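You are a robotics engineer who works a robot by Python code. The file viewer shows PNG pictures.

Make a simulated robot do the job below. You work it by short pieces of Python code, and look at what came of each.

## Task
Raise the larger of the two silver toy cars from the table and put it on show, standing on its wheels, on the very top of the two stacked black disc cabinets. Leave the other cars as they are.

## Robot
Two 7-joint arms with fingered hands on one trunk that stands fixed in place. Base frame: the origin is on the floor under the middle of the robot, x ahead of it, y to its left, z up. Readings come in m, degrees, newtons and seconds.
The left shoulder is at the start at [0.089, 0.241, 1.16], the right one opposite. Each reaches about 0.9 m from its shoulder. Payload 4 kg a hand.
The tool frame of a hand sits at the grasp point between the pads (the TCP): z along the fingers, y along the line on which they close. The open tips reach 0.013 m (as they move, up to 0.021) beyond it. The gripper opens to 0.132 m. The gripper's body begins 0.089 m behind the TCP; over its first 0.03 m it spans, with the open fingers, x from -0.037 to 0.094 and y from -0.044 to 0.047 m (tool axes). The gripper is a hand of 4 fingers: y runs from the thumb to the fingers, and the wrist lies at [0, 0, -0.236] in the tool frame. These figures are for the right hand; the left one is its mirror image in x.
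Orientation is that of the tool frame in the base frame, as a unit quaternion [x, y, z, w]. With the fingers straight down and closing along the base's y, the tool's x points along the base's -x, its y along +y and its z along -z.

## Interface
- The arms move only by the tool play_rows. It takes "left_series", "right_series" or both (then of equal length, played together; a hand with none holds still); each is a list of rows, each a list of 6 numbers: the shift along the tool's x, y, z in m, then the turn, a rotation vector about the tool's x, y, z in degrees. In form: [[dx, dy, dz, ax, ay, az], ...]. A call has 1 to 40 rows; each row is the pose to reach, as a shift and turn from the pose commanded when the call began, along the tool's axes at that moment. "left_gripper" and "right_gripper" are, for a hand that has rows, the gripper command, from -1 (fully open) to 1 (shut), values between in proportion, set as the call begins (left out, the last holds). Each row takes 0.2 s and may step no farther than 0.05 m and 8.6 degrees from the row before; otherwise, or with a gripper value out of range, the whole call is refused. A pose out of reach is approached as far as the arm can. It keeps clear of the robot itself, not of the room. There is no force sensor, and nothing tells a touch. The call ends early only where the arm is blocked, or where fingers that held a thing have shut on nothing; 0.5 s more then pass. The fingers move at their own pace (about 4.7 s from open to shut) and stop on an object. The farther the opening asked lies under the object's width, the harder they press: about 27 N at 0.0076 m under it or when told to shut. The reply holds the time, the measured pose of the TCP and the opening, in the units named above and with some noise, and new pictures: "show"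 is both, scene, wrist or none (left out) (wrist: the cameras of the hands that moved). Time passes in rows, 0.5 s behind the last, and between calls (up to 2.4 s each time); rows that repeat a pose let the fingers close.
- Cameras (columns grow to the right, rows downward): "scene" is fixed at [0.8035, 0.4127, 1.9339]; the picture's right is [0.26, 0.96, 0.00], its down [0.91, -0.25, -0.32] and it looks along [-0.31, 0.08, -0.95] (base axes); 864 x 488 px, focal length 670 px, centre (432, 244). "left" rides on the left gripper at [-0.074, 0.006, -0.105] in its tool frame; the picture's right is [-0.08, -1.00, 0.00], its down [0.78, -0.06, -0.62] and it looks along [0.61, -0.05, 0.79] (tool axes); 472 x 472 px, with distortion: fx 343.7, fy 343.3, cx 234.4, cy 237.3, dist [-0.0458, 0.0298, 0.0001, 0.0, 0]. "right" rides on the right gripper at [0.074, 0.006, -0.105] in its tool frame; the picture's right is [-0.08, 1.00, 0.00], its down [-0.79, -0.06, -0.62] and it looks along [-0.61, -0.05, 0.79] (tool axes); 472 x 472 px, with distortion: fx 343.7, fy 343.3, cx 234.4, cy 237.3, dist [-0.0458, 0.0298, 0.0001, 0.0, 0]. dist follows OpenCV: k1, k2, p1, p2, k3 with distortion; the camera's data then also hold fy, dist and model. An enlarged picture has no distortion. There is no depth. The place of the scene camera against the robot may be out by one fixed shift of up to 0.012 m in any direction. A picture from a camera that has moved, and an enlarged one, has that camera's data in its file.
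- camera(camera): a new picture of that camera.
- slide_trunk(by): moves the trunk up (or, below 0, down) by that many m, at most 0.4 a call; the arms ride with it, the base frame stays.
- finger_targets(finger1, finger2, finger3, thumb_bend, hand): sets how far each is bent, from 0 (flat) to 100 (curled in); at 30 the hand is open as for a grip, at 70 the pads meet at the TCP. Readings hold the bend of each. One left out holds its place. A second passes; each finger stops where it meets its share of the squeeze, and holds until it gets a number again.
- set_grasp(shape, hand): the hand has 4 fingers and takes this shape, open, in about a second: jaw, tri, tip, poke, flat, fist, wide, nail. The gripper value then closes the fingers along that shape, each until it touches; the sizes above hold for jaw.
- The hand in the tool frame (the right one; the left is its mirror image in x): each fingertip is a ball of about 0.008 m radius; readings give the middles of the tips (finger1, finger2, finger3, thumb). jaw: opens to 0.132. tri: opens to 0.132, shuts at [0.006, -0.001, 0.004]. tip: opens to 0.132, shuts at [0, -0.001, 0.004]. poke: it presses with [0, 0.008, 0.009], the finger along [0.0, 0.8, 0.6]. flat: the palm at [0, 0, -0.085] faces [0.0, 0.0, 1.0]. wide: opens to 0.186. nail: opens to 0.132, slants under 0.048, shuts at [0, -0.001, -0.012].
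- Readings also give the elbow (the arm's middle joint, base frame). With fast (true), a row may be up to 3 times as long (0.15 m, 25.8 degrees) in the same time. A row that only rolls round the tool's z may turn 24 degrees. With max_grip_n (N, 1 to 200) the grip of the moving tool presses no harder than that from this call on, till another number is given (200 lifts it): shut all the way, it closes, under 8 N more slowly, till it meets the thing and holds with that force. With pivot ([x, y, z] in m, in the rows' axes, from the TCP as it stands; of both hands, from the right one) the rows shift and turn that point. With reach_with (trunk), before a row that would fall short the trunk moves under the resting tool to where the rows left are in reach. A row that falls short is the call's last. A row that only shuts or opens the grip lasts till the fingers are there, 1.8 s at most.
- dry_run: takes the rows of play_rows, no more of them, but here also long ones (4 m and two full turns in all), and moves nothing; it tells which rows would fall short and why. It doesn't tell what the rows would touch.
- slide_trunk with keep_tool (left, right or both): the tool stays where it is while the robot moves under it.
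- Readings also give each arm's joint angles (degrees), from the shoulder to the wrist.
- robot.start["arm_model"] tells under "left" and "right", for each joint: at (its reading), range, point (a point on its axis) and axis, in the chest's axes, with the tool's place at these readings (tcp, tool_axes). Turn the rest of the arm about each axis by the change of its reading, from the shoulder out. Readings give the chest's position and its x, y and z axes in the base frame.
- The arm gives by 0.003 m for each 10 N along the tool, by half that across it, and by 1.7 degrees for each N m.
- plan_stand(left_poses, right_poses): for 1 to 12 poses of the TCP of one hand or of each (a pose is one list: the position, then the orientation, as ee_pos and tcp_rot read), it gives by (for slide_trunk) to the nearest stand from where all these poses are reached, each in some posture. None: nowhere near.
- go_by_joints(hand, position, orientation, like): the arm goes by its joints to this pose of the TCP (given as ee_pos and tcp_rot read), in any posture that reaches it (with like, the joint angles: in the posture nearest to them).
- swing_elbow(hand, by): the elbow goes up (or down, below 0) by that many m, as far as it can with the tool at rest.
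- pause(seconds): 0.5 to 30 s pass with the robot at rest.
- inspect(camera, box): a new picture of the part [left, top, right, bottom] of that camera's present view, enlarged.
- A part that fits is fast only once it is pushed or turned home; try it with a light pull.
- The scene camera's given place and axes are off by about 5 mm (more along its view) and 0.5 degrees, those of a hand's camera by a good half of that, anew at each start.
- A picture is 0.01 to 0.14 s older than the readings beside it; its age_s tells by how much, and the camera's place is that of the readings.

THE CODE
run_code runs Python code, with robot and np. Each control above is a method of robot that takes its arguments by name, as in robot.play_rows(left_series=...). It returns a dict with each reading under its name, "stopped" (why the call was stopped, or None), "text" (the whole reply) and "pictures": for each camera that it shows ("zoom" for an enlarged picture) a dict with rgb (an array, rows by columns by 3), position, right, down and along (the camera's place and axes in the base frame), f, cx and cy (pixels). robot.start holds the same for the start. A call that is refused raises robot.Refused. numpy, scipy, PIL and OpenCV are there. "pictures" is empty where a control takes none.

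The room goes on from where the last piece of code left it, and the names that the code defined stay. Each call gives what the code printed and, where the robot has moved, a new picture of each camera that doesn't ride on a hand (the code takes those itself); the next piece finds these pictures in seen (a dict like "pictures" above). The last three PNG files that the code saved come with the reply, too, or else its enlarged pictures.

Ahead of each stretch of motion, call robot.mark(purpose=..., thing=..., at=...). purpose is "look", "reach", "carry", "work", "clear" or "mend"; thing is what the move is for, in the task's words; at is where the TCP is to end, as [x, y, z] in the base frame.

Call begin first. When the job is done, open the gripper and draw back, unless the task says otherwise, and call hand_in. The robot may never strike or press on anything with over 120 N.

Request:
begin()

```text
The code runs in /workdir/runs/start0.
time_s: 0.0
left_ee_pos: [0.4014, 0.4941, 1.2041]
left_tcp_rot: [0.001, 1.0, 0.0, 0.0]
left_width: 0.1315
left_shape: jaw
left_bend: [30.0, 30.0, 30.0, 30.0]
left_fingertips: [[-0.0232, 0.0734, 0.0047], [0.0004, 0.0745, 0.0047], [0.0226, 0.0734, 0.0054], [-0.0002, -0.0758, 0.0046]]
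left_joint angles: [169.4, -4.8, -54.2, 95.1, 18.7, -77.8, 33.8]
left_elbow: [0.2185, 0.2364, 1.4783]
right_ee_pos: [0.4907, 0.0349, 1.2408]
right_tcp_rot: [0.0, 1.0, 0.0, 0.001]
right_width: 0.1319
right_shape: jaw
right_bend: [30.0, 30.0, 30.0, 30.0]
right_fingertips: [[0.023, 0.0738, 0.0049], [-0.0007, 0.074, 0.0053], [-0.0236, 0.0741, 0.0051], [-0.0002, -0.0749, 0.0037]]
right_joint angles: [161.2, -5.4, 47.5, 68.0, -16.5, -89.1, -44.2]
right_elbow: [0.2649, -0.1826, 1.4527]
trunk travel left (down, up): [-0.174, 0.177]
chest position: [0.0694, 0.0009, 1.1627]
chest axes: [[0.9888, 0.0004, -0.1495], [-0.0004, 1.0, 0.0], [0.1495, 0.0001, 0.9888]]
at 0 s; pictures: scene
```

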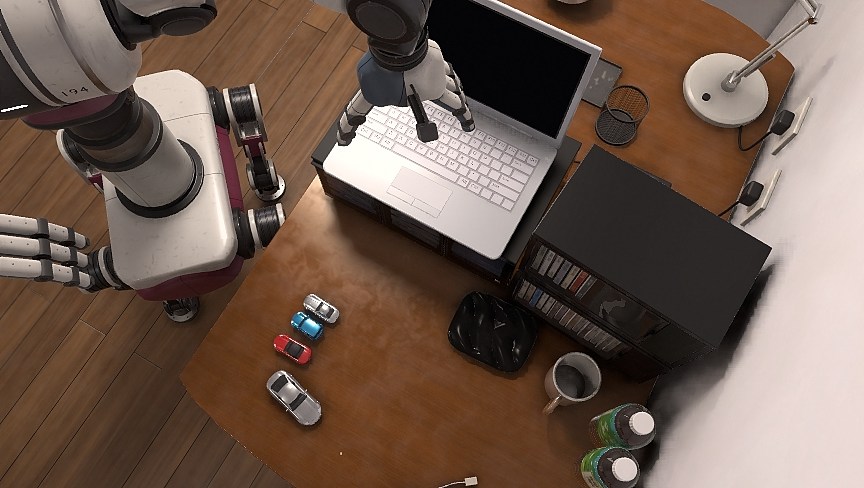

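```python
from PIL import Image
import json
print({k:(v if k!='pictures' else None) for k,v in robot.start.items() if k!='text'})
sc=robot.start['pictures']['scene']
print({k:v for k,v in sc.items() if k!='rgb'})
r=robot.inspect(camera='scene',box=[240,270,380,440])
z1=r['pictures']['zoom']
print({k:v for k,v in z1.items() if k!='rgb'}, z1['rgb'].shape)
Image.fromarray(z1['rgb']).save('z1.png')
L=robot.camera(camera='left')['pictures']['left']
R=robot.camera(camera='right')['pictures']['right']
Image.fromarray(L['rgb']).save('L.png');Image.fromarray(R['rgb']).save('R.png')
print({k:v for k,v in L.items() if k!='rgb'})
print({k:v for k,v in R.items() if k!='rgb'})
```

```text
{'stopped': None, 'time_s': 0.0, 'left_ee_pos': [0.4014, 0.4941, 1.2041], 'left_tcp_rot': [0.001, 1.0, 0.0, 0.0], 'left_width': 0.1315, 'left_shape': 'jaw', 'left_bend': [30.0, 30.0, 30.0, 30.0], 'left_fingertips': [[-0.0232, 0.0734, 0.0047], [0.0004, 0.0745, 0.0047], [0.0226, 0.0734, 0.0054], [-0.0002, -0.0758, 0.0046]], 'left_joint angles': [169.4, -4.8, -54.2, 95.1, 18.7, -77.8, 33.8], 'left_elbow': [0.2185, 0.2364, 1.4783], 'right_ee_pos': [0.4907, 0.0349, 1.2408], 'right_tcp_rot': [0.0, 1.0, 0.0, 0.001], 'right_width': 0.1319, 'right_shape': 'jaw', 'right_bend': [30.0, 30.0, 30.0, 30.0], 'right_fingertips': [[0.023, 0.0738, 0.0049], [-0.0007, 0.074, 0.0053], [-0.0236, 0.0741, 0.0051], [-0.0002, -0.0749, 0.0037]], 'right_joint angles': [161.2, -5.4, 47.5, 68.0, -16.5, -89.1, -44.2], 'right_elbow': [0.2649, -0.1826, 1.4527], 'trunk travel left (down, up)': [-0.174, 0.177], 'chest position': [0.0694, 0.0009, 1.1627], 'chest axes': [[0.9888, 0.0004, -0.1495], [-0.0004, 1.0, 0.0], [0.1495, 0.0001, 0.9888]], 'pictures': None, 'arm_model': {'left': {'at': [169.38, -4.8, -54.23, 95.06, 18.7, -77.83, 33.77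], 'range': [[-66.0, 170.0], [-23.0, 147.0], [-147.0, 147.0], [2.0, 144.0], [-164.0, 164.0], [-115.0, 115.0], [-172.0, 172.0]], 'point': [[0.02, 0.1702, 0.0], [0.02, 0.2412, 0.0], [0.0389, 0.2326, 0.1008], [0.1009, 0.237, 0.3349], [0.1657, 0.3191, 0.3515], [0.2882, 0.4942, 0.3241], [0.2964, 0.4942, 0.2697]], 'axis': [[0.0, -1.0, 0.0], [-0.9829, 0.0, 0.1844], [-0.1837, 0.0837, -0.9794], [-0.7884, 0.5825, 0.1977], [-0.5686, -0.8127, 0.1273], [0.8221, -0.5556, 0.1244], [-0.1495, 0.0, 0.9888]], 'slides': [False, False, False, False, False, False, False], 'tcp': [0.3235, 0.4941, 0.0904], 'tool_axes': [[-0.9888, -0.0003, -0.1495], [-0.0002, 1.0, -0.0001], [0.1495, 0.0, -0.9888]]}, 'right': {'at': [161.18, -5.45, 47.54, 68.03, -16.46, -89.05, -44.2], 'range': [[-66.0, 170.0], [-23.0, 147.0], [-147.0, 147.0], [2.0, 144.0], [-164.0, 164.0], [-115.0, 115.0], [-172.0, 172.0]], 'point': [[0.02, -0.1702, 0.0], [0.02, -0.2412, 0.0], [0.0531, -0.2314, 0.097], [0.149, -0.1863, 0.3147], [0.2211, -0.1193, 0.3536], [0.3702, 0.035, 0.3728], [0.3785, 0.0351, 0.3184]], 'axis': [[0.0, -1.0, 0.0], [0.9465, 0.0, -0.3226], [0.3211, 0.0949, 0.9423], [-0.7189, 0.6721, 0.1773], [0.6918, 0.7165, 0.0891], [0.7085, -0.6975, 0.1076], [0.1507, 0.0005, -0.9886]], 'slides': [False, False, False, False, False, False, False], 'tcp': [0.4058, 0.0351, 0.1391], 'tool_axes': [[-0.9886, 0.0004, -0.1507], [0.0004, 1.0, 0.0006], [0.1507, 0.0005, -0.9886]]}}}
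{'position': array([0.8035, 0.4127, 1.9339]), 'right': array([0.2641, 0.9645, 0.    ]), 'down': array([ 0.9133, -0.2501, -0.3216]), 'along': array([-0.3102,  0.0849, -0.9469]), 'f': 670.4, 'cx': 432.0, 'cy': 244.0, 'age_s': 0.1}
{'position': array([0.8035, 0.4127, 1.9339]), 'right': array([0.2641, 0.9645, 0.    ]), 'down': array([ 0.9133, -0.2501, -0.3216]), 'along': array([-0.3102,  0.0849, -0.9469]), 'f': 1924.4, 'cx': 782.2, 'cy': -74.6, 'age_s': 0.1} (488, 864, 3)
{'position': array([0.4752, 0.4996, 1.3095]), 'right': array([ 7.74e-02, -9.97e-01, -2.00e-04]), 'down': array([-0.7846, -0.061 ,  0.617 ]), 'along': array([-0.6152, -0.0476, -0.787 ]), 'f': 343.7, 'cx': 234.4, 'cy': 237.3, 'fy': 343.3, 'dist': array([-0.0458,  0.0298,  0.0001,  0.    ,  0.    ]), 'model': 'radial', 'age_s': 0.048}
{'position': array([0.4159, 0.0425, 1.3448]), 'right': array([0.0778, 0.997 , 0.0012]), 'down': array([ 0.7837, -0.0619,  0.618 ]), 'along': array([ 0.6162, -0.0471, -0.7862]), 'f': 343.7, 'cx': 234.4, 'cy': 237.3, 'fy': 343.3, 'dist': array([-0.0458,  0.0298,  0.0001,  0.    ,  0.    ]), 'model': 'radial', 'age_s': 0.028}
at 0 s; pictures: z1.png, L.png, R.png
```

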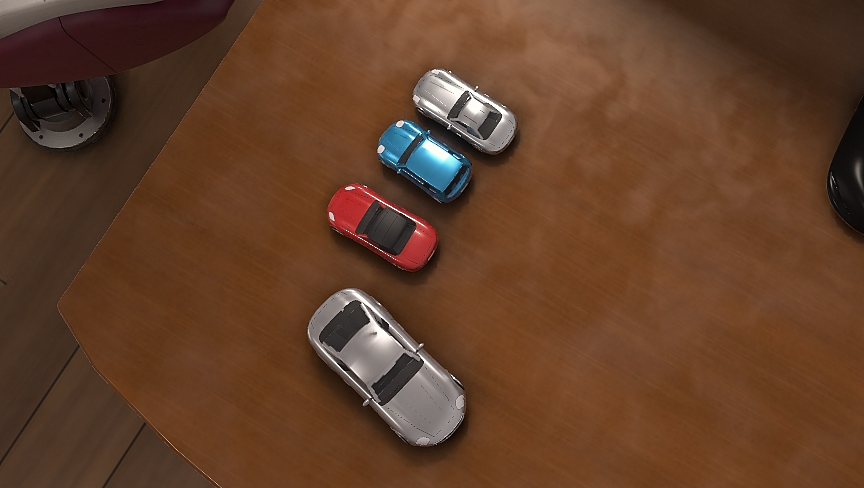

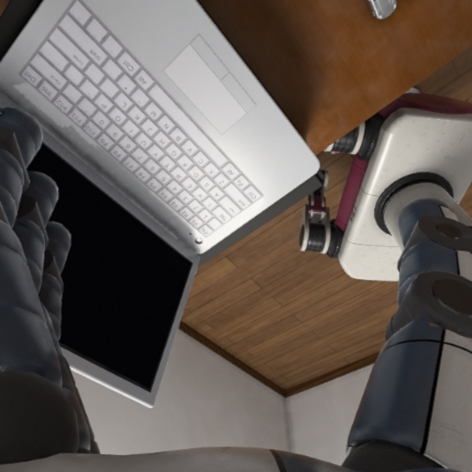

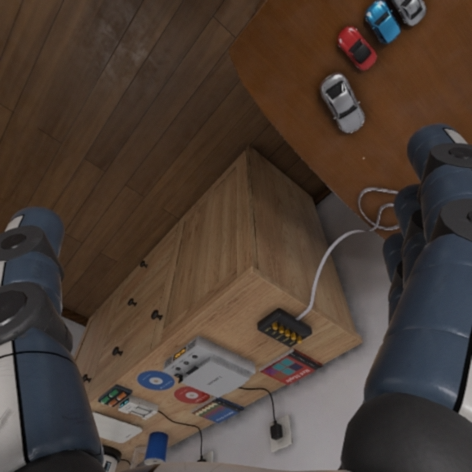

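```python
import cv2
from scipy.spatial.transform import Rotation as Rot
def ray(c,u,v):
    if c.get('dist') is not None and 'fy' in c:
        K=np.array([[c['f'],0,c['cx']],[0,c['fy'],c['cy']],[0,0,1]])
        p=cv2.undistortPoints(np.array([[[u,v]]],float),K,np.array(c['dist'],float))[0,0]
    else:
        p=[(u-c['cx'])/c['f'],(v-c['cy'])/c['f']]
    d=np.array(c['along'])+p[0]*np.array(c['right'])+p[1]*np.array(c['down'])
    return np.array(c['position']),d/np.linalg.norm(d)
def onz(c,u,v,z):
    o,d=ray(c,u,v); return o+d*(z-o[2])/d[2]
def tri(*obs):
    A=np.zeros((3,3));b=np.zeros(3);rs=[]
    for c,u,v in obs:
        o,d=ray(c,u,v);M=np.eye(3)-np.outer(d,d);A+=M;b+=M@o;rs.append((o,M))
    p=np.linalg.solve(A,b)
    return p.round(4),[round(float(np.linalg.norm(M@(p-o))),4) for o,M in rs]
def proj(c,p):
    q=np.array(p)-np.array(c['position']);x,y,z=q@c['right'],q@c['down'],q@c['along']
    x/=z;y/=z
    if c.get('dist') is not None and 'fy' in c:
        r2=x*x+y*y;k=1+c['dist'][0]*r2+c['dist'][1]*r2*r2
        return np.array([c['cx']+c['f']*x*k,c['cy']+c['fy']*y*k])
    return np.array([c['cx']+c['f']*x,c['cy']+c['f']*y])
def zoom(cam,box,name):
    z=robot.inspect(camera=cam,box=box)['pictures']['zoom'];Image.fromarray(z['rgb']).save(name+'.png');return z
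zr=zoom('right',[290,0,440,150],'zr')
zc=zoom('scene',[490,120,800,400],'zc')
zcar=zoom('scene',[245,360,345,435],'zcar')
print({k:v for k,v in zr.items() if k!='rgb'},zr['rgb'].shape)
print(tri((sc,181,376),(R,230,51)))
print(tri((sc,341,453),(R,363,158)))
```

```text
{'position': array([0.4159, 0.0425, 1.3448]), 'right': array([0.0778, 0.997 , 0.0012]), 'down': array([ 0.7837, -0.0619,  0.618 ]), 'along': array([ 0.6162, -0.0471, -0.7862]), 'f': 1052.6, 'cx': -169.9, 'cy': 740.5, 'age_s': 0.028} (472, 472, 3)
(array([0.5232, 0.0236, 0.7124]), [0.0054, 0.0054])
(array([0.7301, 0.2713, 0.7185]), [0.0033, 0.0033])
at 0 s; pictures: zr.png, zc.png, zcar.png
```

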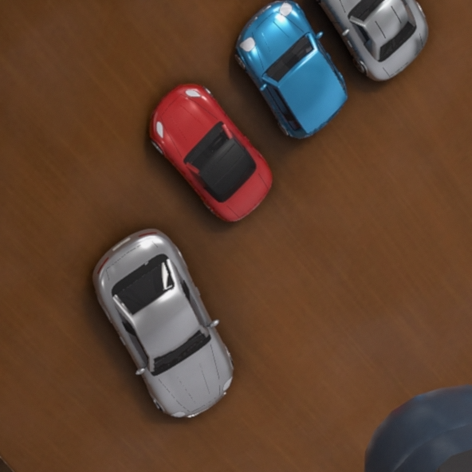

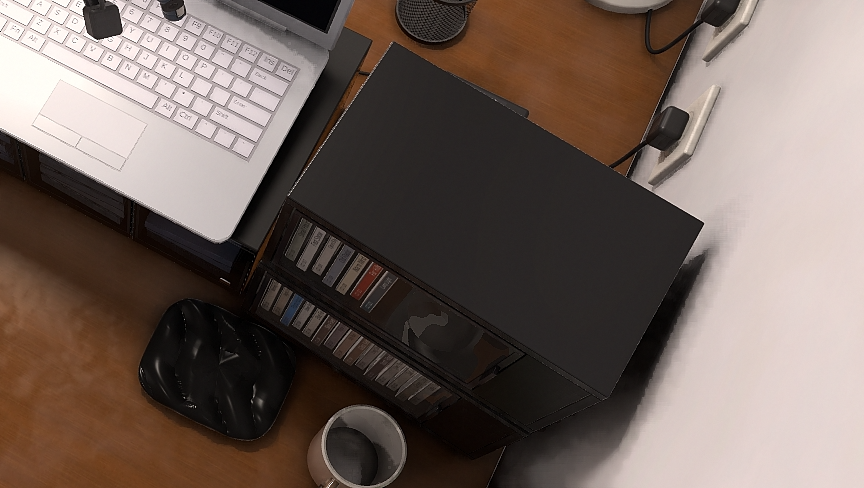

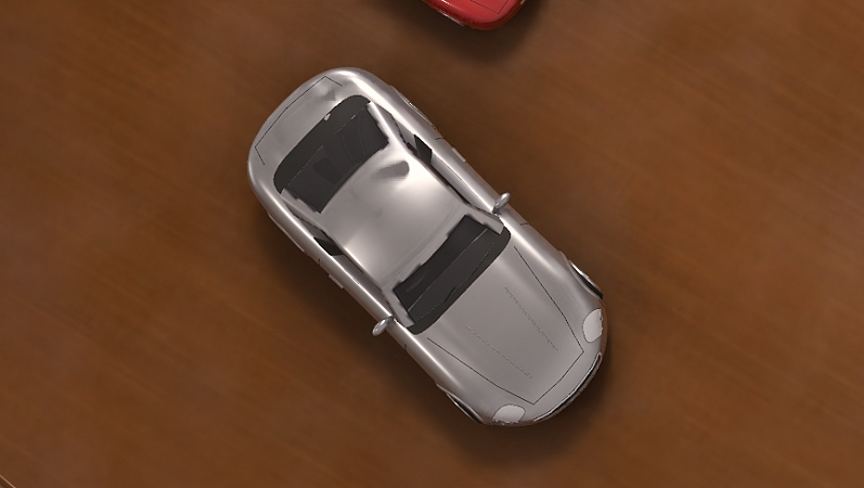

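```python
for n,a,b in [('mirL',(501,202),(215,323)),('mirR',(381,326),(140,372)),('lampL',(593,325),(227,384)),('lampR',(509,413),(179,414)),('rearwin corner',(358,96),(163,254)),('rearwin c2',(274,180),(112,290)),('ws top L',(469,214),(201,328)),('ws top R',(393,290),(155,359))]:
    print(n,tri((zcar,*a),(zr,*b)))
for n,a,b in [('redlampL',(351,188),(193,93)),('redlampR',(331,216),(159,129)),('bluelamp',(399,124),(286,9)),('bluelamp2',(381,149),(248,44))]:
    print(n,tri((z1,*a),(zr,*b)))
# cabinet
cor=[(393,41),(704,222),(607,398),(288,196)]
for z in (0.95,1.0,1.05,1.1):
    P=[onz(zc,*c,z) for c in cor]
    print(z,np.round(P,3).tolist(),[round(np.linalg.norm(P[i]-P[i-1]),3) for i in range(4)])
za=zoom('scene',[495,210,595,320],'za')
zb=zoom('scene',[620,300,760,400],'zb')
zl=zoom('scene',[300,0,640,290],'zl')
```

```text
mirL (array([0.6136, 0.2385, 0.7443]), [0.0046, 0.0046])
mirR (array([0.6375, 0.2006, 0.7433]), [0.0039, 0.0039])
lampL (array([0.6511, 0.2538, 0.736 ]), [0.0038, 0.0038])
lampR (array([0.6673, 0.2279, 0.7359]), [0.0043, 0.0043])
rearwin corner (array([0.5756, 0.2064, 0.7423]), [0.0043, 0.0043])
rearwin c2 (array([0.5918, 0.1805, 0.7428]), [0.0044, 0.0044])
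ws top L (array([0.6148, 0.2301, 0.7472]), [0.0047, 0.0047])
ws top R (array([0.6294, 0.2066, 0.748 ]), [0.0044, 0.0044])
redlampL (array([0.5036, 0.2151, 0.7334]), [0.0044, 0.0044])
redlampR (array([0.5179, 0.1998, 0.734 ]), [0.0044, 0.0044])
bluelamp (array([0.4721, 0.2531, 0.7382]), [0.0046, 0.0046])
bluelamp2 (array([0.4846, 0.2384, 0.7358]), [0.0042, 0.0042])
0.95 [[0.384, 0.801, 0.95], [0.626, 1.007, 0.95], [0.748, 0.862, 0.95], [0.505, 0.659, 0.95]] [np.float64(0.187), np.float64(0.317), np.float64(0.19), np.float64(0.317)]
1.0 [[0.405, 0.782, 1.0], [0.635, 0.977, 1.0], [0.751, 0.839, 1.0], [0.52, 0.646, 1.0]] [np.float64(0.178), np.float64(0.301), np.float64(0.18), np.float64(0.301)]
1.05 [[0.426, 0.762, 1.05], [0.644, 0.947, 1.05], [0.754, 0.816, 1.05], [0.535, 0.634, 1.05]] [np.float64(0.168), np.float64(0.285), np.float64(0.171), np.float64(0.285)]
1.1 [[0.448, 0.742, 1.1], [0.653, 0.917, 1.1], [0.757, 0.794, 1.1], [0.55, 0.621, 1.1]] [np.float64(0.159), np.float64(0.269), np.float64(0.161), np.float64(0.269)]
at 0 s; pictures: za.png, zb.png, zl.png
```

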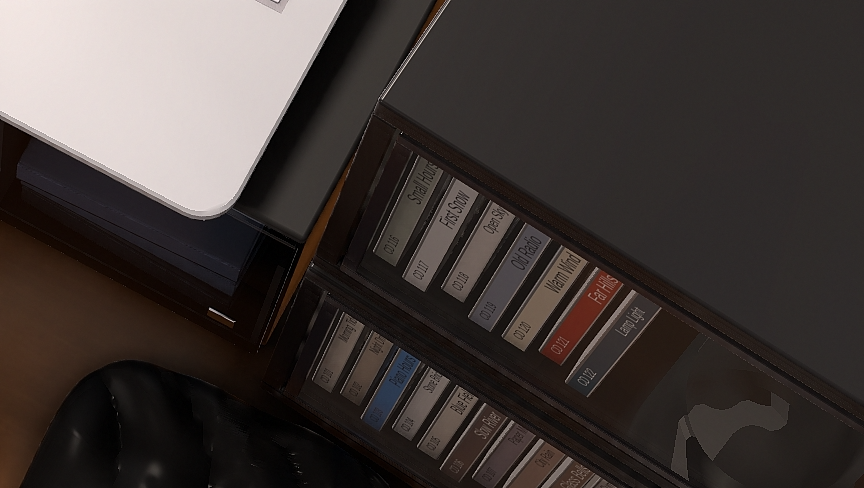

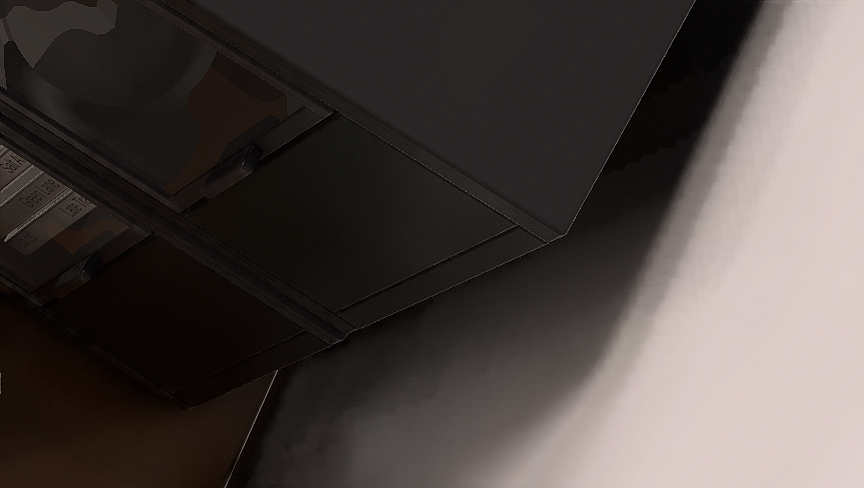

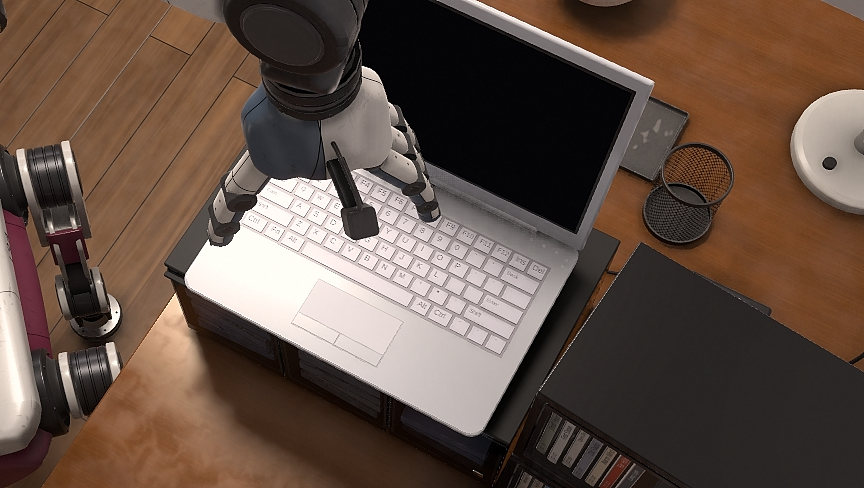

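```python
def height(c,bot,top,z0):
    B=onz(c,*bot,z0);o,d=ray(c,*top)
    t=((B[:2]-o[:2])@d[:2])/(d[:2]@d[:2]);P=o+t*d
    return B.round(4),P.round(4)
for z0 in (0.715,0.72,0.725):
    print(z0,height(zb,(186,409),(566,235),z0),height(zb,(186,409),(347,335),z0))
    print(z0,height(za,(262,390),(381,98),z0),height(za,(262,390),(313,258),z0))
def bright(z,name,g=0.45):
    Image.fromarray((255*(z['rgb']/255.)**g).astype(np.uint8)).save(name+'.png')
bright(za,'za');bright(zb,'zb')
# laptop
print('laptop corner',tri((zl,187,281),(L,319,165)))
print('touchpad',tri((zl,318,279),(L,222,134)),tri((zl,403,321),(L,164,69)),tri((zl,378,367),(L,198,35)),tri((zl,292,322),(L,256,103)))
```

```text
0.715 (array([0.7579, 0.8111, 0.715 ]), array([0.7548, 0.8107, 1.0652])) (array([0.7579, 0.8111, 0.715 ]), array([0.7563, 0.8109, 0.8914]))
0.715 (array([0.5437, 0.6285, 0.715 ]), array([0.5426, 0.6271, 1.0765])) (array([0.5437, 0.6285, 0.715 ]), array([0.5425, 0.6271, 0.9059]))
0.72 (array([0.7581, 0.8094, 0.72  ]), array([0.755 , 0.8091, 1.0688])) (array([0.7581, 0.8094, 0.72  ]), array([0.7565, 0.8092, 0.8957]))
0.72 (array([0.5448, 0.6276, 0.72  ]), array([0.5436, 0.6262, 1.08  ])) (array([0.5448, 0.6276, 0.72  ]), array([0.5436, 0.6262, 0.9101]))
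0.725 (array([0.7583, 0.8078, 0.725 ]), array([0.7552, 0.8074, 1.0723])) (array([0.7583, 0.8078, 0.725 ]), array([0.7567, 0.8076, 0.9   ]))
0.725 (array([0.5458, 0.6267, 0.725 ]), array([0.5447, 0.6254, 1.0835])) (array([0.5458, 0.6267, 0.725 ]), array([0.5447, 0.6253, 0.9144]))
laptop corner (array([0.2684, 0.3645, 0.869 ]), [0.0003, 0.0003])
touchpad (array([0.2858, 0.501 , 0.8307]), [0.0027, 0.0027]) (array([0.388 , 0.5649, 0.9135]), [0.0032, 0.0032]) (array([0.4175, 0.5319, 0.882 ]), [0.0032, 0.0032]) (array([0.3446, 0.4604, 0.8705]), [0.003, 0.003])
at 0 s; pictures: za.png, zb.png
```

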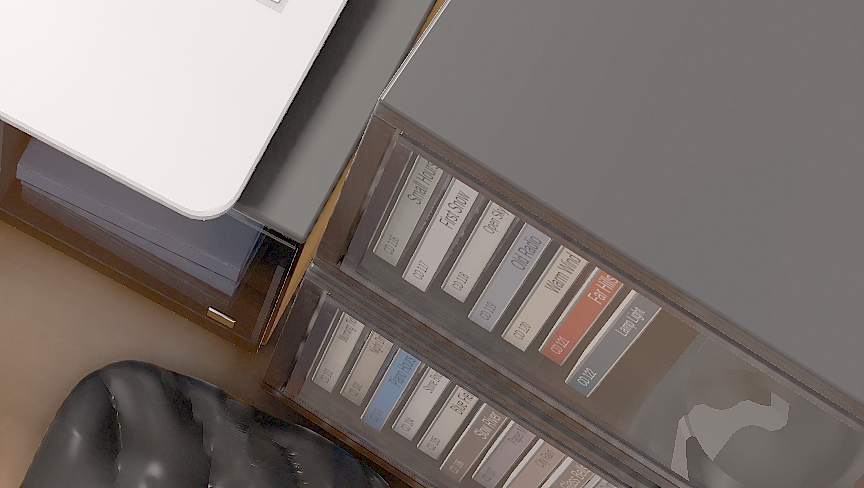

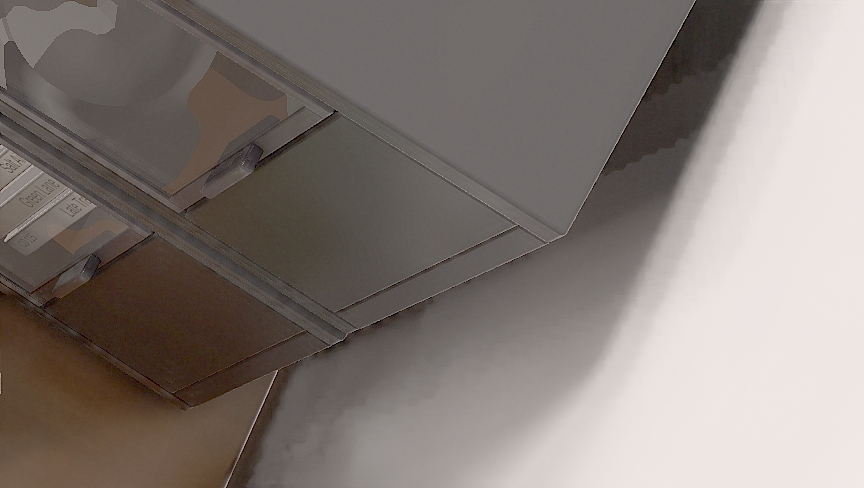

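```python
def ori(yaw,tilt,roll=0):
    # fingers down, tilted by 'tilt' toward heading 'yaw'
    return Rot.from_euler('z',yaw,degrees=True)*Rot.from_euler('x',roll,degrees=True)*Rot.from_euler('y',-tilt,degrees=True)*Rot.from_quat([0,1,0,0])
print(ori(32,20).as_matrix().round(3))
for tilt in (0,5,10,15,20,25,30):
    for p in ([0.555,0.745,1.09],[0.575,0.762,1.09],[0.596,0.779,1.09]):
        try:
            r=robot.plan_stand(left_poses=[p+list(ori(40,tilt).as_quat())])
            print(tilt,p,r['text'][:200].replace('\n',' | '))
        except Exception as e: print(tilt,p,e)
    r=robot.plan_stand(left_poses=[[0.617,0.215,0.735]+list(ori(32,tilt).as_quat())])
    print(tilt,'car',r['text'][:200].replace('\n',' | '))
```

```text
[[-0.797 -0.53   0.29 ]
 [-0.498  0.848  0.181]
 [-0.342 -0.    -0.94 ]]
0 [0.555, 0.745, 1.09] by: None
0 [0.575, 0.762, 1.09] by: None
0 [0.596, 0.779, 1.09] by: None
0 car by: -0.1
5 [0.555, 0.745, 1.09] by: None
5 [0.575, 0.762, 1.09] by: None
5 [0.596, 0.779, 1.09] by: None
5 car by: -0.1
10 [0.555, 0.745, 1.09] by: None
10 [0.575, 0.762, 1.09] by: None
10 [0.596, 0.779, 1.09] by: None
10 car by: 0.0
15 [0.555, 0.745, 1.09] by: None
15 [0.575, 0.762, 1.09] by: None
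15 [0.596, 0.779, 1.09] by: None
15 car by: 0.0
20 [0.555, 0.745, 1.09] by: -0.1
20 [0.575, 0.762, 1.09] by: None
20 [0.596, 0.779, 1.09] by: None
20 car by: 0.0
25 [0.555, 0.745, 1.09] by: -0.1
25 [0.575, 0.762, 1.09] by: -0.1
25 [0.596, 0.779, 1.09] by: None
25 car by: 0.0
30 [0.555, 0.745, 1.09] by: -0.1
30 [0.575, 0.762, 1.09] by: -0.1
30 [0.596, 0.779, 1.09] by: -0.1
30 car by: 0.0
at 0 s; pictures: scene
```

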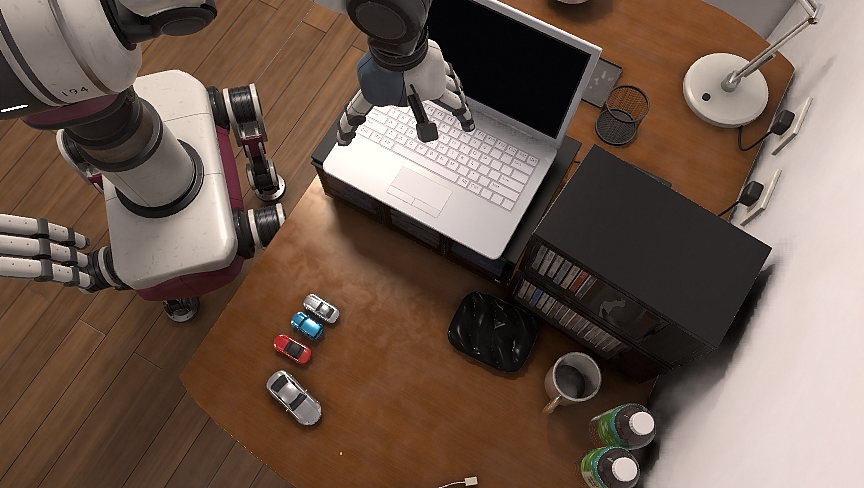

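```python
# outline of cars in the big car's frame (scene camera only)
zz=0.733
body=[(248,165),(262,125),(300,85),(345,67),(385,82),(435,125),(520,215),(590,282),(607,330),(595,380),(555,415),(505,426),(455,405),(390,335),(300,255),(262,205)]
B=np.array([onz(zcar,*p,zz)[:2] for p in body])
rect=cv2.minAreaRect((B*1000).astype(np.float32));print(rect)
mL=onz(zcar,501,202,0.744);mR=onz(zcar,381,326,0.744);print('mirror heading',np.degrees(np.arctan2(*(mL-mR)[[1,0]]))-90)
c0=np.array(rect[0])/1000;h=np.radians(32);ax=np.array([np.cos(h),np.sin(h)]);lat=np.array([-ax[1],ax[0]])
cf=lambda p:np.round([(p[:2]-c0)@ax,(p[:2]-c0)@lat],4).tolist()
print([cf(b) for b in B]);print('mirrors',cf(mL),cf(mR))
print('red',[cf(onz(z1,*p,0.73)) for p in [(327,218),(365,250),(400,269),(414,271),(430,258),(438,238),(430,225)]])
def ori2(yaw,tilt,roll=0):
    return ori(yaw,tilt,-roll)*Rot.from_euler('z',180,degrees=True)
print(ori2(32,25,4).as_matrix().round(3))
P=[onz(zc,*c,1.072) for c in cor];print(np.round(P,3))
near=(P[0]+P[3])/2;far=(P[1]+P[2])/2;u=(far-near)/np.linalg.norm(far-near);print(near,far,np.degrees(np.arctan2(u[1],u[0])))
for tilt in (22,25,28,31):
    out=[]
    for s in (0.07,0.08,0.09,0.10,0.11,0.12,0.13,0.14,0.15):
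        p=near+u*s
        r=robot.plan_stand(left_poses=[[p[0],p[1],z]+list(ori2(40,tilt,4).as_quat()) for z in (1.095,1.125)])
        out.append((s,r.get('by')))
    print(tilt,out)
print(robot.plan_stand(left_poses=[[0.61,0.21,0.745]+list(ori2(32,26,4).as_quat()),[0.56,0.75,1.1]+list(ori2(40,26,4).as_quat())])['text'])
```

```text
((622.0877685546875, 212.34927368164062), (115.20411682128906, 48.55081558227539), 33.19843673706055)
mirror heading 31.95078346187161
[[-0.0523, -0.018], [-0.0574, -0.0081], [-0.0577, 0.0063], [-0.0523, 0.0179], [-0.0413, 0.0226], [-0.0228, 0.0238], [0.0115, 0.0228], [0.0381, 0.0232], [0.0505, 0.0175], [0.0575, 0.0063], [0.0561, -0.0073], [0.0484, -0.0183], [0.0347, -0.0236], [0.0087, -0.0228], [-0.0244, -0.0248], [-0.0417, -0.0227]]
mirrors [0.0076, 0.0222] [0.0075, -0.0219]
red [[-0.0958, 0.0377], [-0.0636, 0.0401], [-0.039, 0.0467], [-0.0317, 0.0518], [-0.0302, 0.0642], [-0.0355, 0.0762], [-0.0451, 0.0785]]
[[ 0.753  0.529  0.392]
 [ 0.505 -0.846  0.17 ]
 [ 0.422  0.07  -0.904]]
[[0.436 0.753 1.072]
 [0.648 0.933 1.072]
 [0.755 0.806 1.072]
 [0.542 0.628 1.072]]
[0.48877991 0.69065896 1.072     ] [0.70137496 0.86988497 1.072     ] 40.132210808150724
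22 [(0.07, 0.0), (0.08, 0.0), (0.09, None), (0.1, None), (0.11, None), (0.12, None), (0.13, None), (0.14, None), (0.15, None)]
25 [(0.07, 0.0), (0.08, 0.0), (0.09, 0.0), (0.1, -0.1), (0.11, None), (0.12, None), (0.13, None), (0.14, None), (0.15, None)]
28 [(0.07, 0.0), (0.08, 0.0), (0.09, 0.0), (0.1, 0.0), (0.11, -0.1), (0.12, None), (0.13, None), (0.14, None), (0.15, None)]
31 [(0.07, 0.0), (0.08, 0.0), (0.09, 0.0), (0.1, 0.0), (0.11, -0.1), (0.12, -0.1), (0.13, None), (0.14, None), (0.15, None)]
by: None
at 0 s; pictures: scene
```

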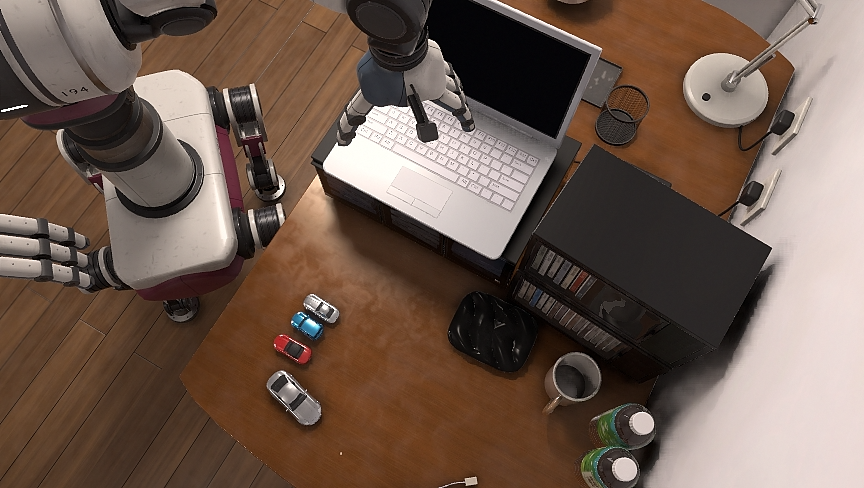

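```python
def rows_from(p0,R0,poses):
    return [list(R0.inv().apply(np.array(p)-p0))+list((R0.inv()*Rr).as_rotvec(degrees=True)) for p,Rr in poses]
p0=np.array(robot.start['left_ee_pos']);R0=Rot.from_quat(robot.start['left_tcp_rot'])
g=[0.613,0.208,0.747]
for f,nm in ((ori,'plain'),(ori2,'flip')):
    for tilt in (20,25,30):
        a=g+list(f(32,tilt,4).as_quat());pp=near+u*0.08;b=[pp[0],pp[1],1.1]+list(f(40,tilt,4).as_quat())
        print(nm,tilt,[robot.plan_stand(left_poses=x)['by'] for x in ([a],[b],[a,b])])
poses=[([0.46,0.40,1.13],ori(-50,0)),([0.52,0.30,1.0],ori(-100,0)),([0.59,0.20,0.83],ori2(32,25,4)),(g,ori2(32,25,4))]
print(robot.dry_run(left_series=rows_from(p0,R0,poses))['text'])
poses=[([0.46,0.40,1.13],ori(10,8)),([0.52,0.30,1.0],ori(20,16)),([0.59,0.20,0.83],ori(32,25,4)),(g,ori(32,25,4))]
print(robot.dry_run(left_series=rows_from(p0,R0,poses))['text'])
```

```text
plain 20 [0.0, -0.1, 0.0]
plain 25 [0.0, -0.1, 0.0]
plain 30 [0.0, -0.1, 0.0]
flip 20 [-0.1, 0.0, -0.1]
flip 25 [None, 0.0, None]
flip 30 [None, 0.0, None]
left hand would fall short: row 3 (row 3: the arm would meet the robot's body; short by 0.057 m and 15.0 degrees; another posture of the arm reaches the last pose; with reach_with the robot looks for a place from which the rows are in reach)
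left fingertips at the last pose, as now bent (base frame): [[0.638, 0.135, 0.738], [0.656, 0.147, 0.748], [0.673, 0.158, 0.757], [0.576, 0.273, 0.738]]
left hand would fall short: row 3, 4 (row 3: the arm would meet the robot's body; short by 0.147 m and 11.0 degrees; another posture of the arm reaches the last pose; with reach_with the robot looks for a place from which the rows are in reach)
left fingertips at the last pose, as now bent (base frame): [[0.595, 0.283, 0.757], [0.577, 0.272, 0.748], [0.559, 0.262, 0.738], [0.656, 0.145, 0.738]]
at 0 s; pictures: scene
```

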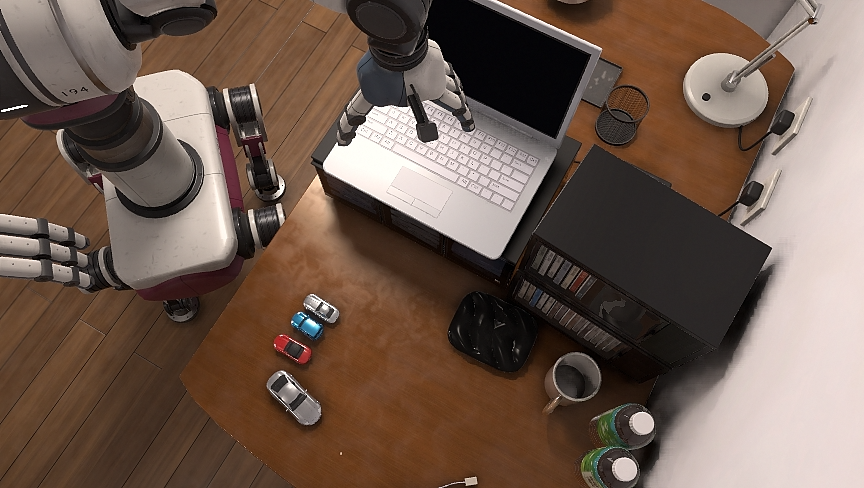

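```python
from scipy.optimize import least_squares
AM=robot.start['arm_model']
chP=np.array(robot.start['chest position']);chR=np.array(robot.start['chest axes']).T
def fk(q,side='left',chP=chP,chR=chR):
    m=AM[side];Rr=np.eye(3);t=np.zeros(3);pts=[]
    for i in range(7):
        a=np.array(m['axis'][i]);p=np.array(m['point'][i])
        pts.append(chP+chR@(Rr@p+t))
        Ri=Rot.from_rotvec(a/np.linalg.norm(a)*np.radians(q[i]-m['at'][i])).as_matrix()
        t=Rr@(p-Ri@p)+t;Rr=Rr@Ri
    return chP+chR@(Rr@np.array(m['tcp'])+t),Rot.from_matrix(chR@Rr@np.array(m['tool_axes']).T),np.array(pts)
q0=np.array(AM['left']['at']);print(fk(q0)[0],fk(q0)[2].round(3));print(fk(AM['right']['at'],'right')[2].round(3))
lim=np.array(AM['left']['range'])
def ik(p,Rr,qs,elbow=None):
    def res(q):
        a,b,pts=fk(q)
        r=list((a-p)*1000)+list((b*Rr.inv()).as_rotvec(degrees=True)*5)
        if elbow is not None: r+=list((pts[3]-elbow)*20)
        else: r+=list((q-qs)*0.01)
        return r
    s=least_squares(res,np.clip(qs,lim[:,0]+.01,lim[:,1]-.01),bounds=(lim[:,0],lim[:,1]))
    a,b,pts=fk(s.x);return s.x.round(1),round(np.linalg.norm(a-p),4),pts[3].round(3),pts[5].round(3)
for nm,f,q7 in (('flip',ori2,-60),('plain',ori,100)):
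  for el in ([0.42,0.24,1.25],[0.40,0.35,1.15],[0.37,0.42,1.08],[0.3,0.4,0.95]):
    print(nm,ik(np.array(g),f(32,25,4),np.array([90,10,-60,60,0,-30,q7]),np.array(el)))
  pp=near+u*0.085;pp[2]=1.098
  for el in ([0.25,0.4,1.4],[0.25,0.5,1.25],[0.3,0.45,1.1]):
    print(nm,'place',ik(pp,f(40,25,4),np.array([130,30,-60,30,0,-60,q7]),np.array(el)))
```

```text
[0.40259396 0.49513844 1.20372427] [[0.089 0.171 1.16 ]
 [0.089 0.242 1.16 ]
 [0.123 0.234 1.257]
 [0.219 0.238 1.479]
 [0.286 0.32  1.485]
 [0.403 0.495 1.44 ]
 [0.403 0.495 1.385]]
[[ 0.089 -0.169  1.16 ]
 [ 0.089 -0.24   1.16 ]
 [ 0.136 -0.23   1.251]
 [ 0.264 -0.185  1.452]
 [ 0.341 -0.118  1.479]
 [ 0.491  0.036  1.476]
 [ 0.491  0.036  1.421]]
flip (array([ 119.4,    0.9,   13.3,   97.6,   66.5,   25.2, -125.2]), np.float64(0.0), array([0.421, 0.241, 1.254]), array([0.52 , 0.168, 0.961]))
flip (array([ 104.4,   26.8,   46.1,   97.6,   58.3,   54. , -148.2]), np.float64(0.0), array([0.406, 0.377, 1.171]), array([0.52 , 0.168, 0.961]))
flip (array([  84.3,   36.5,   75.7,   97.6,   47.8,   71. , -162.4]), np.float64(0.0), array([0.372, 0.423, 1.08 ]), array([0.52 , 0.168, 0.961]))
flip (array([  69.3,   37.3,   96.1,   97.6,   39.8,   79.9, -172. ]), np.float64(0.0), array([0.345, 0.426, 1.02 ]), array([0.52 , 0.168, 0.961]))
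flip place (array([ 150.6,   32.2,  -43.3,   57.7,   18.8,  -51.6, -108.1]), np.float64(0.0), array([0.278, 0.442, 1.366]), array([0.468, 0.693, 1.312]))
flip place (array([159.6,  66.8,  23.8,  57.6, -73.9, -70. , -69.6]), np.float64(0.0), array([0.184, 0.553, 1.274]), array([0.468, 0.693, 1.312]))
flip place (array([  85.1,   37.6, -147. ,   57.6,  162.1, -109.1, -107.7]), np.float64(0.0), array([0.349, 0.465, 1.123]), array([0.468, 0.693, 1.312]))
plain (array([119.3, -23. ,  -8.9,  91.4, -31.4,  -7.8, 172. ]), np.float64(0.0046), array([0.397, 0.112, 1.244]), array([0.545, 0.149, 0.965]))
plain (array([119.3, -23. ,  -8.9,  91.4, -31.4,  -7.8, 172. ]), np.float64(0.0046), array([0.397, 0.112, 1.244]), array([0.545, 0.149, 0.965]))
plain (array([119.3, -23. ,  -8.9,  91.4, -31.4,  -7.8, 172. ]), np.float64(0.0046), array([0.397, 0.112, 1.244]), array([0.545, 0.149, 0.965]))
plain (array([119.3, -23. ,  -8.9,  91.4, -31.4,  -7.8, 172. ]), np.float64(0.0046), array([0.397, 0.112, 1.244]), array([0.545, 0.149, 0.965]))
plain place (array([151.4,  31.1, -38.6,  59.5,   3.6, -48.4,  80.1]), np.float64(0.0), array([0.28 , 0.435, 1.372]), array([0.487, 0.67 , 1.312]))
plain place (array([153.7,  67.3,  33.8,  59.4, -85.8, -75. , 113.5]), np.float64(0.0), array([0.194, 0.552, 1.267]), array([0.487, 0.67 , 1.312]))
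plain place (array([  85. ,   34.2, -147. ,   59.4,  153. , -107.1,   68.2]), np.float64(0.0), array([0.362, 0.449, 1.12 ]), array([0.487, 0.67 , 1.312]))
at 0 s; pictures: none, as the robot has not moved
```

```python
hr=onz(zl,582,250,0.878);fr=onz(zl,480,440,0.878);fl=onz(zl,183,282,0.878)
print(hr,fr,fl)
w=(fr-fl)/np.linalg.norm(fr-fl)
o,d=ray(zl,653,81);tr=o+d*((hr-o)@w)/(d@w);print('screen top right',tr)
o,d=ray(L,153,406);tl=o+d*((fl-o)@w)/(d@w);print('screen top left',tl)
Rg=ori2(32,25,4)
g=np.array([0.613,0.208,0.747]);pre=g-0.10*Rg.apply([0,0,1])
qpre,err,el,wr=ik(pre,Rg,np.array([104,27,46,97,-122,-54,32]),np.array([0.39,0.39,1.22]));print(pre,qpre,err,el,wr)
for t in np.linspace(0,1,11):
    p,Rr,pts=fk(q0+(qpre-q0)*t);print(round(t,1),p.round(3),Rr.apply([0,0,1]).round(2),'elbow',pts[3].round(3),'wrist',pts[5].round(3))
```

```text
[0.34634108 0.76819689 0.878     ] [0.51589229 0.60508688 0.878     ] [0.27261745 0.36067788 0.878     ]
screen top right [0.32614536 0.78829889 1.13609663]
screen top left [0.06889896 0.56345102 1.11882019]
[0.57380974 0.19096608 0.83741001] [ 114.8   31.1   50.3  112.7 -116.2  -63.7   33.2] 0.0 [0.388 0.4   1.226] [0.481 0.151 1.051]
0.0 [0.403 0.495 1.204] [ 0. -0. -1.] elbow [0.219 0.238 1.479] wrist [0.403 0.495 1.44 ]
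0.1 [0.394 0.485 1.138] [-0.28  0.04 -0.96] elbow [0.252 0.256 1.463] wrist [0.46  0.476 1.364]
0.2 [0.386 0.479 1.084] [-0.48  0.14 -0.87] elbow [0.283 0.273 1.443] wrist [0.5   0.447 1.288]
0.3 [0.386 0.474 1.037] [-0.58  0.27 -0.76] elbow [0.31 0.29 1.42] wrist [0.524 0.409 1.218]
0.4 [0.396 0.466 0.992] [-0.58  0.42 -0.69] elbow [0.333 0.306 1.395] wrist [0.535 0.367 1.156]
0.5 [0.416 0.449 0.947] [-0.5   0.54 -0.68] elbow [0.352 0.321 1.368] wrist [0.534 0.321 1.106]
0.6 [0.442 0.419 0.902] [-0.36  0.6  -0.71] elbow [0.367 0.337 1.339] wrist [0.527 0.276 1.07 ]
0.7 [0.473 0.375 0.863] [-0.18  0.59 -0.78] elbow [0.379 0.352 1.311] wrist [0.515 0.235 1.048]
0.8 [0.505 0.318 0.835] [ 0.01  0.51 -0.86] elbow [0.386 0.368 1.282] wrist [0.502 0.198 1.039]
0.9 [0.539 0.254 0.825] [ 0.21  0.36 -0.91] elbow [0.389 0.383 1.254] wrist [0.49  0.17  1.041]
1.0 [0.574 0.191 0.837] [ 0.39  0.17 -0.9 ] elbow [0.388 0.399 1.226] wrist [0.481 0.15  1.051]
at 0 s; pictures: none, as the robot has not moved
```

```python
def bez(P,t):
    P=[np.array(p,float) for p in P]
    while len(P)>1: P=[a*(1-t)+b*t for a,b in zip(P,P[1:])]
    return P[0]
def mkpath(P,n,e=1.0):
    out=[]
    for i in range(1,n+1):
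        t=i/n;s=min(1,t/e)
        out.append((bez(P,t),ori(32,25*s,-4*s)*Rot.from_euler('z',32+148*s,degrees=True)))
    return out
print((mkpath([p0,pre],2)[-1][1]*Rg.inv()).magnitude(),(ori(32,0,0)*Rot.from_euler('z',32,degrees=True)*R0.inv()).magnitude())
for nm,P in (('straight',[p0,pre]),('low',[p0,[0.50,0.45,1.0],[0.55,0.30,0.88],pre]),('out',[p0,[0.55,0.5,1.05],[0.60,0.35,0.86],pre])):
    print(nm,robot.dry_run(left_series=rows_from(p0,R0,mkpath(P,22)+[(g,Rg)]))['text'].split('\n')[0])
for tgt,el in (([0.56,0.26,0.98],[0.33,0.42,1.33]),([0.56,0.22,0.93],[0.36,0.40,1.3]),([0.55,0.32,1.02],[0.31,0.42,1.35])):
    qq,err,el,wr=ik(np.array(tgt),Rg,qpre,np.array(el));print(tgt,qq,err,el)
    for t in np.linspace(0,1,6)[1:]:
        p,Rr,pts=fk(q0+(qq-q0)*t);print('  ',round(t,1),p.round(3),Rr.apply([0,0,1]).round(2),'elbow',pts[3].round(3),'wrist',pts[5].round(3))
```

```text
0.0 0.0019999993333337336
straight left hand would fall short: row 20 (row 20: the arm would meet the robot's body; short by 0.009 m and 3.0 degrees; another posture of the arm reaches the last pose; with reach_with the robot looks for a place from which the rows are in reach)
low left hand would fall short: row 22 (row 22: the arm would meet the robot's body; short by 0.016 m and 6.0 degrees; another posture of the arm reaches the last pose; with reach_with the robot looks for a place from which the rows are in reach)
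out every row is in reach
[0.56, 0.26, 0.98] [144.8  39.1  38.4 120.6 -95.5 -59.4  16.9] 0.0 [0.299 0.444 1.344]
   0.2 [0.382 0.477 1.101] [-0.37  0.05 -0.93] elbow [0.251 0.284 1.461] wrist [0.47  0.467 1.32 ]
   0.4 [0.385 0.459 1.029] [-0.5   0.23 -0.84] elbow [0.276 0.327 1.437] wrist [0.502 0.405 1.227]
   0.6 [0.423 0.424 0.975] [-0.35  0.39 -0.85] elbow [0.293 0.368 1.408] wrist [0.507 0.331 1.175]
   0.8 [0.489 0.355 0.949] [-0.02  0.39 -0.92] elbow [0.3   0.407 1.377] wrist [0.493 0.264 1.167]
   1.0 [0.56 0.26 0.98] [ 0.39  0.17 -0.9 ] elbow [0.299 0.444 1.344] wrist [0.467 0.22  1.194]
[0.56, 0.22, 0.93] [ 134.    34.4   43.5  119.9 -103.1  -60.7   27.1] 0.0 [0.342 0.419 1.313]
   0.2 [0.383 0.476 1.094] [-0.42  0.08 -0.9 ] elbow [0.263 0.278 1.455] wrist [0.481 0.457 1.308]
   0.4 [0.386 0.458 1.017] [-0.54  0.31 -0.78] elbow [0.298 0.315 1.424] wrist [0.514 0.385 1.201]
   0.6 [0.426 0.419 0.951] [-0.37  0.49 -0.79] elbow [0.323 0.35  1.388] wrist [0.513 0.302 1.137]
   0.8 [0.492 0.335 0.91 ] [-0.01  0.45 -0.89] elbow [0.338 0.385 1.35 ] wrist [0.494 0.228 1.121]
   1.0 [0.56 0.22 0.93] [ 0.39  0.17 -0.9 ] elbow [0.342 0.419 1.313] wrist [0.467 0.18  1.144]
[0.55, 0.32, 1.02] [160.2  41.4  24.4 121.2 -87.  -53.6   4.3] 0.0 [0.24 0.46 1.38]
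   0.2 [0.38  0.489 1.115] [-0.3   0.03 -0.95] elbow [0.234 0.288 1.469] wrist [0.45  0.482 1.341]
   0.4 [0.382 0.478 1.052] [-0.4   0.16 -0.9 ] elbow [0.243 0.335 1.453] wrist [0.478 0.44  1.265]
   0.6 [0.418 0.453 1.007] [-0.29  0.3  -0.91] elbow [0.248 0.379 1.433] wrist [0.486 0.381 1.222]
   0.8 [0.481 0.4   0.99 ] [ 0.01  0.32 -0.95] elbow [0.247 0.421 1.408] wrist [0.479 0.324 1.214]
   1.0 [0.55 0.32 1.02] [ 0.39  0.17 -0.9 ] elbow [0.24 0.46 1.38] wrist [0.457 0.28  1.234]
at 0 s; pictures: scene
```

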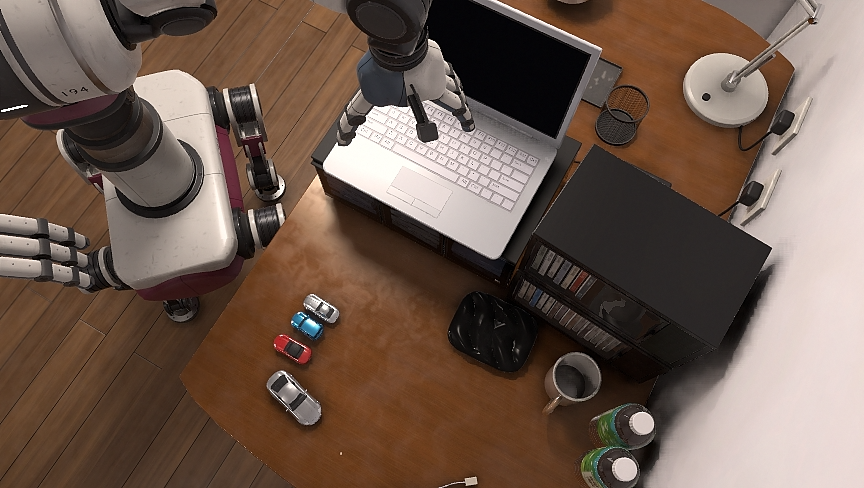

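```python
Rp=ori2(40,25,4)
pl=near+u*0.08;pl[2]=1.098
def whole(P,g,pl):
    a=mkpath(P,22)+[(g,Rg),(g+[0,0,0.05],Rg),(np.array([0.60,0.28,0.93]),Rg),(np.array([0.57,0.42,1.09]),ori2(35,25,4)),(np.array([0.54,0.58,1.15]),ori2(38,25,4)),(pl+[-0.01,-0.01,0.04],Rp),(pl,Rp),(pl-0.10*Rp.apply([0,0,1]),Rp)]
    return robot.dry_run(left_series=rows_from(p0,R0,a))['text'].split('\n')[0]
for P in ([p0,[0.55,0.5,1.05],[0.60,0.35,0.86],pre],[p0,[0.55,0.47,1.08],[0.60,0.33,0.88],pre],[p0,[0.53,0.45,1.1],[0.60,0.30,0.92],pre],[p0,[0.55,0.5,1.05],[0.62,0.35,0.86],pre+[0.02,0.02,0]],[p0,pre+[0.02,0.02,0]]):
    print(whole(P,g,pl));print('   ',whole(P,g+[-0.01,-0.012,0],pl+u*0.01))
```

```text
left hand would fall short: row 24 (row 24: the arm would meet the other arm; short by 0.006 m and 0.0 degrees; another posture of the arm reaches the last pose; with reach_with the robot looks for a place from which the rows are in reach)
    left hand would fall short: row 24, 26, 27, 28, 29, 30 (row 24: the arm would meet the other arm; short by 0.01 m and 0.0 degrees; another posture of the arm reaches the last pose; with reach_with the robot looks for a place from which the rows are in reach)
left hand would fall short: row 21 (row 21: the arm would meet the robot's body; short by 0.018 m and 6.0 degrees; another posture of the arm reaches the last pose; with reach_with the robot looks for a place from which the rows are in reach)
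    left hand would fall short: row 21, 26, 27, 28, 29, 30 (row 21: the arm would meet the robot's body; short by 0.018 m and 6.0 degrees; another posture of the arm reaches the last pose; with reach_with the robot looks for a place from which the rows are in reach)
left hand would fall short: row 20 (row 20: the arm would meet the robot's body; short by 0.006 m and 2.0 degrees; another posture of the arm reaches the last pose; with reach_with the robot looks for a place from which the rows are in reach)
    left hand would fall short: row 20 (row 20: the arm would meet the robot's body; short by 0.006 m and 2.0 degrees; another posture of the arm reaches the last pose; with reach_with the robot looks for a place from which the rows are in reach)
left hand would fall short: row 24 (row 24: the arm would meet the robot's body; short by 0.013 m and 0.0 degrees; another posture of the arm reaches the last pose; with reach_with the robot looks for a place from which the rows are in reach)
    left hand would fall short: row 24 (row 24: the arm would meet the other arm; short by 0.021 m and 0.0 degrees; another posture of the arm reaches the last pose; with reach_with the robot looks for a place from which the rows are in reach)
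left hand would fall short: row 21, 26, 27, 28, 29, 30 (row 21: the arm would meet the robot's body; short by 0.008 m and 3.0 degrees; another posture of the arm reaches the last pose; with reach_with the robot looks for a place from which the rows are in reach)
    left hand would fall short: row 21, 26, 27, 28, 29, 30 (row 21: the arm would meet the robot's body; short by 0.008 m and 3.0 degrees; another posture of the arm reaches the last pose; with reach_with the robot looks for a place from which the rows are in reach)
at 0 s; pictures: scene
```

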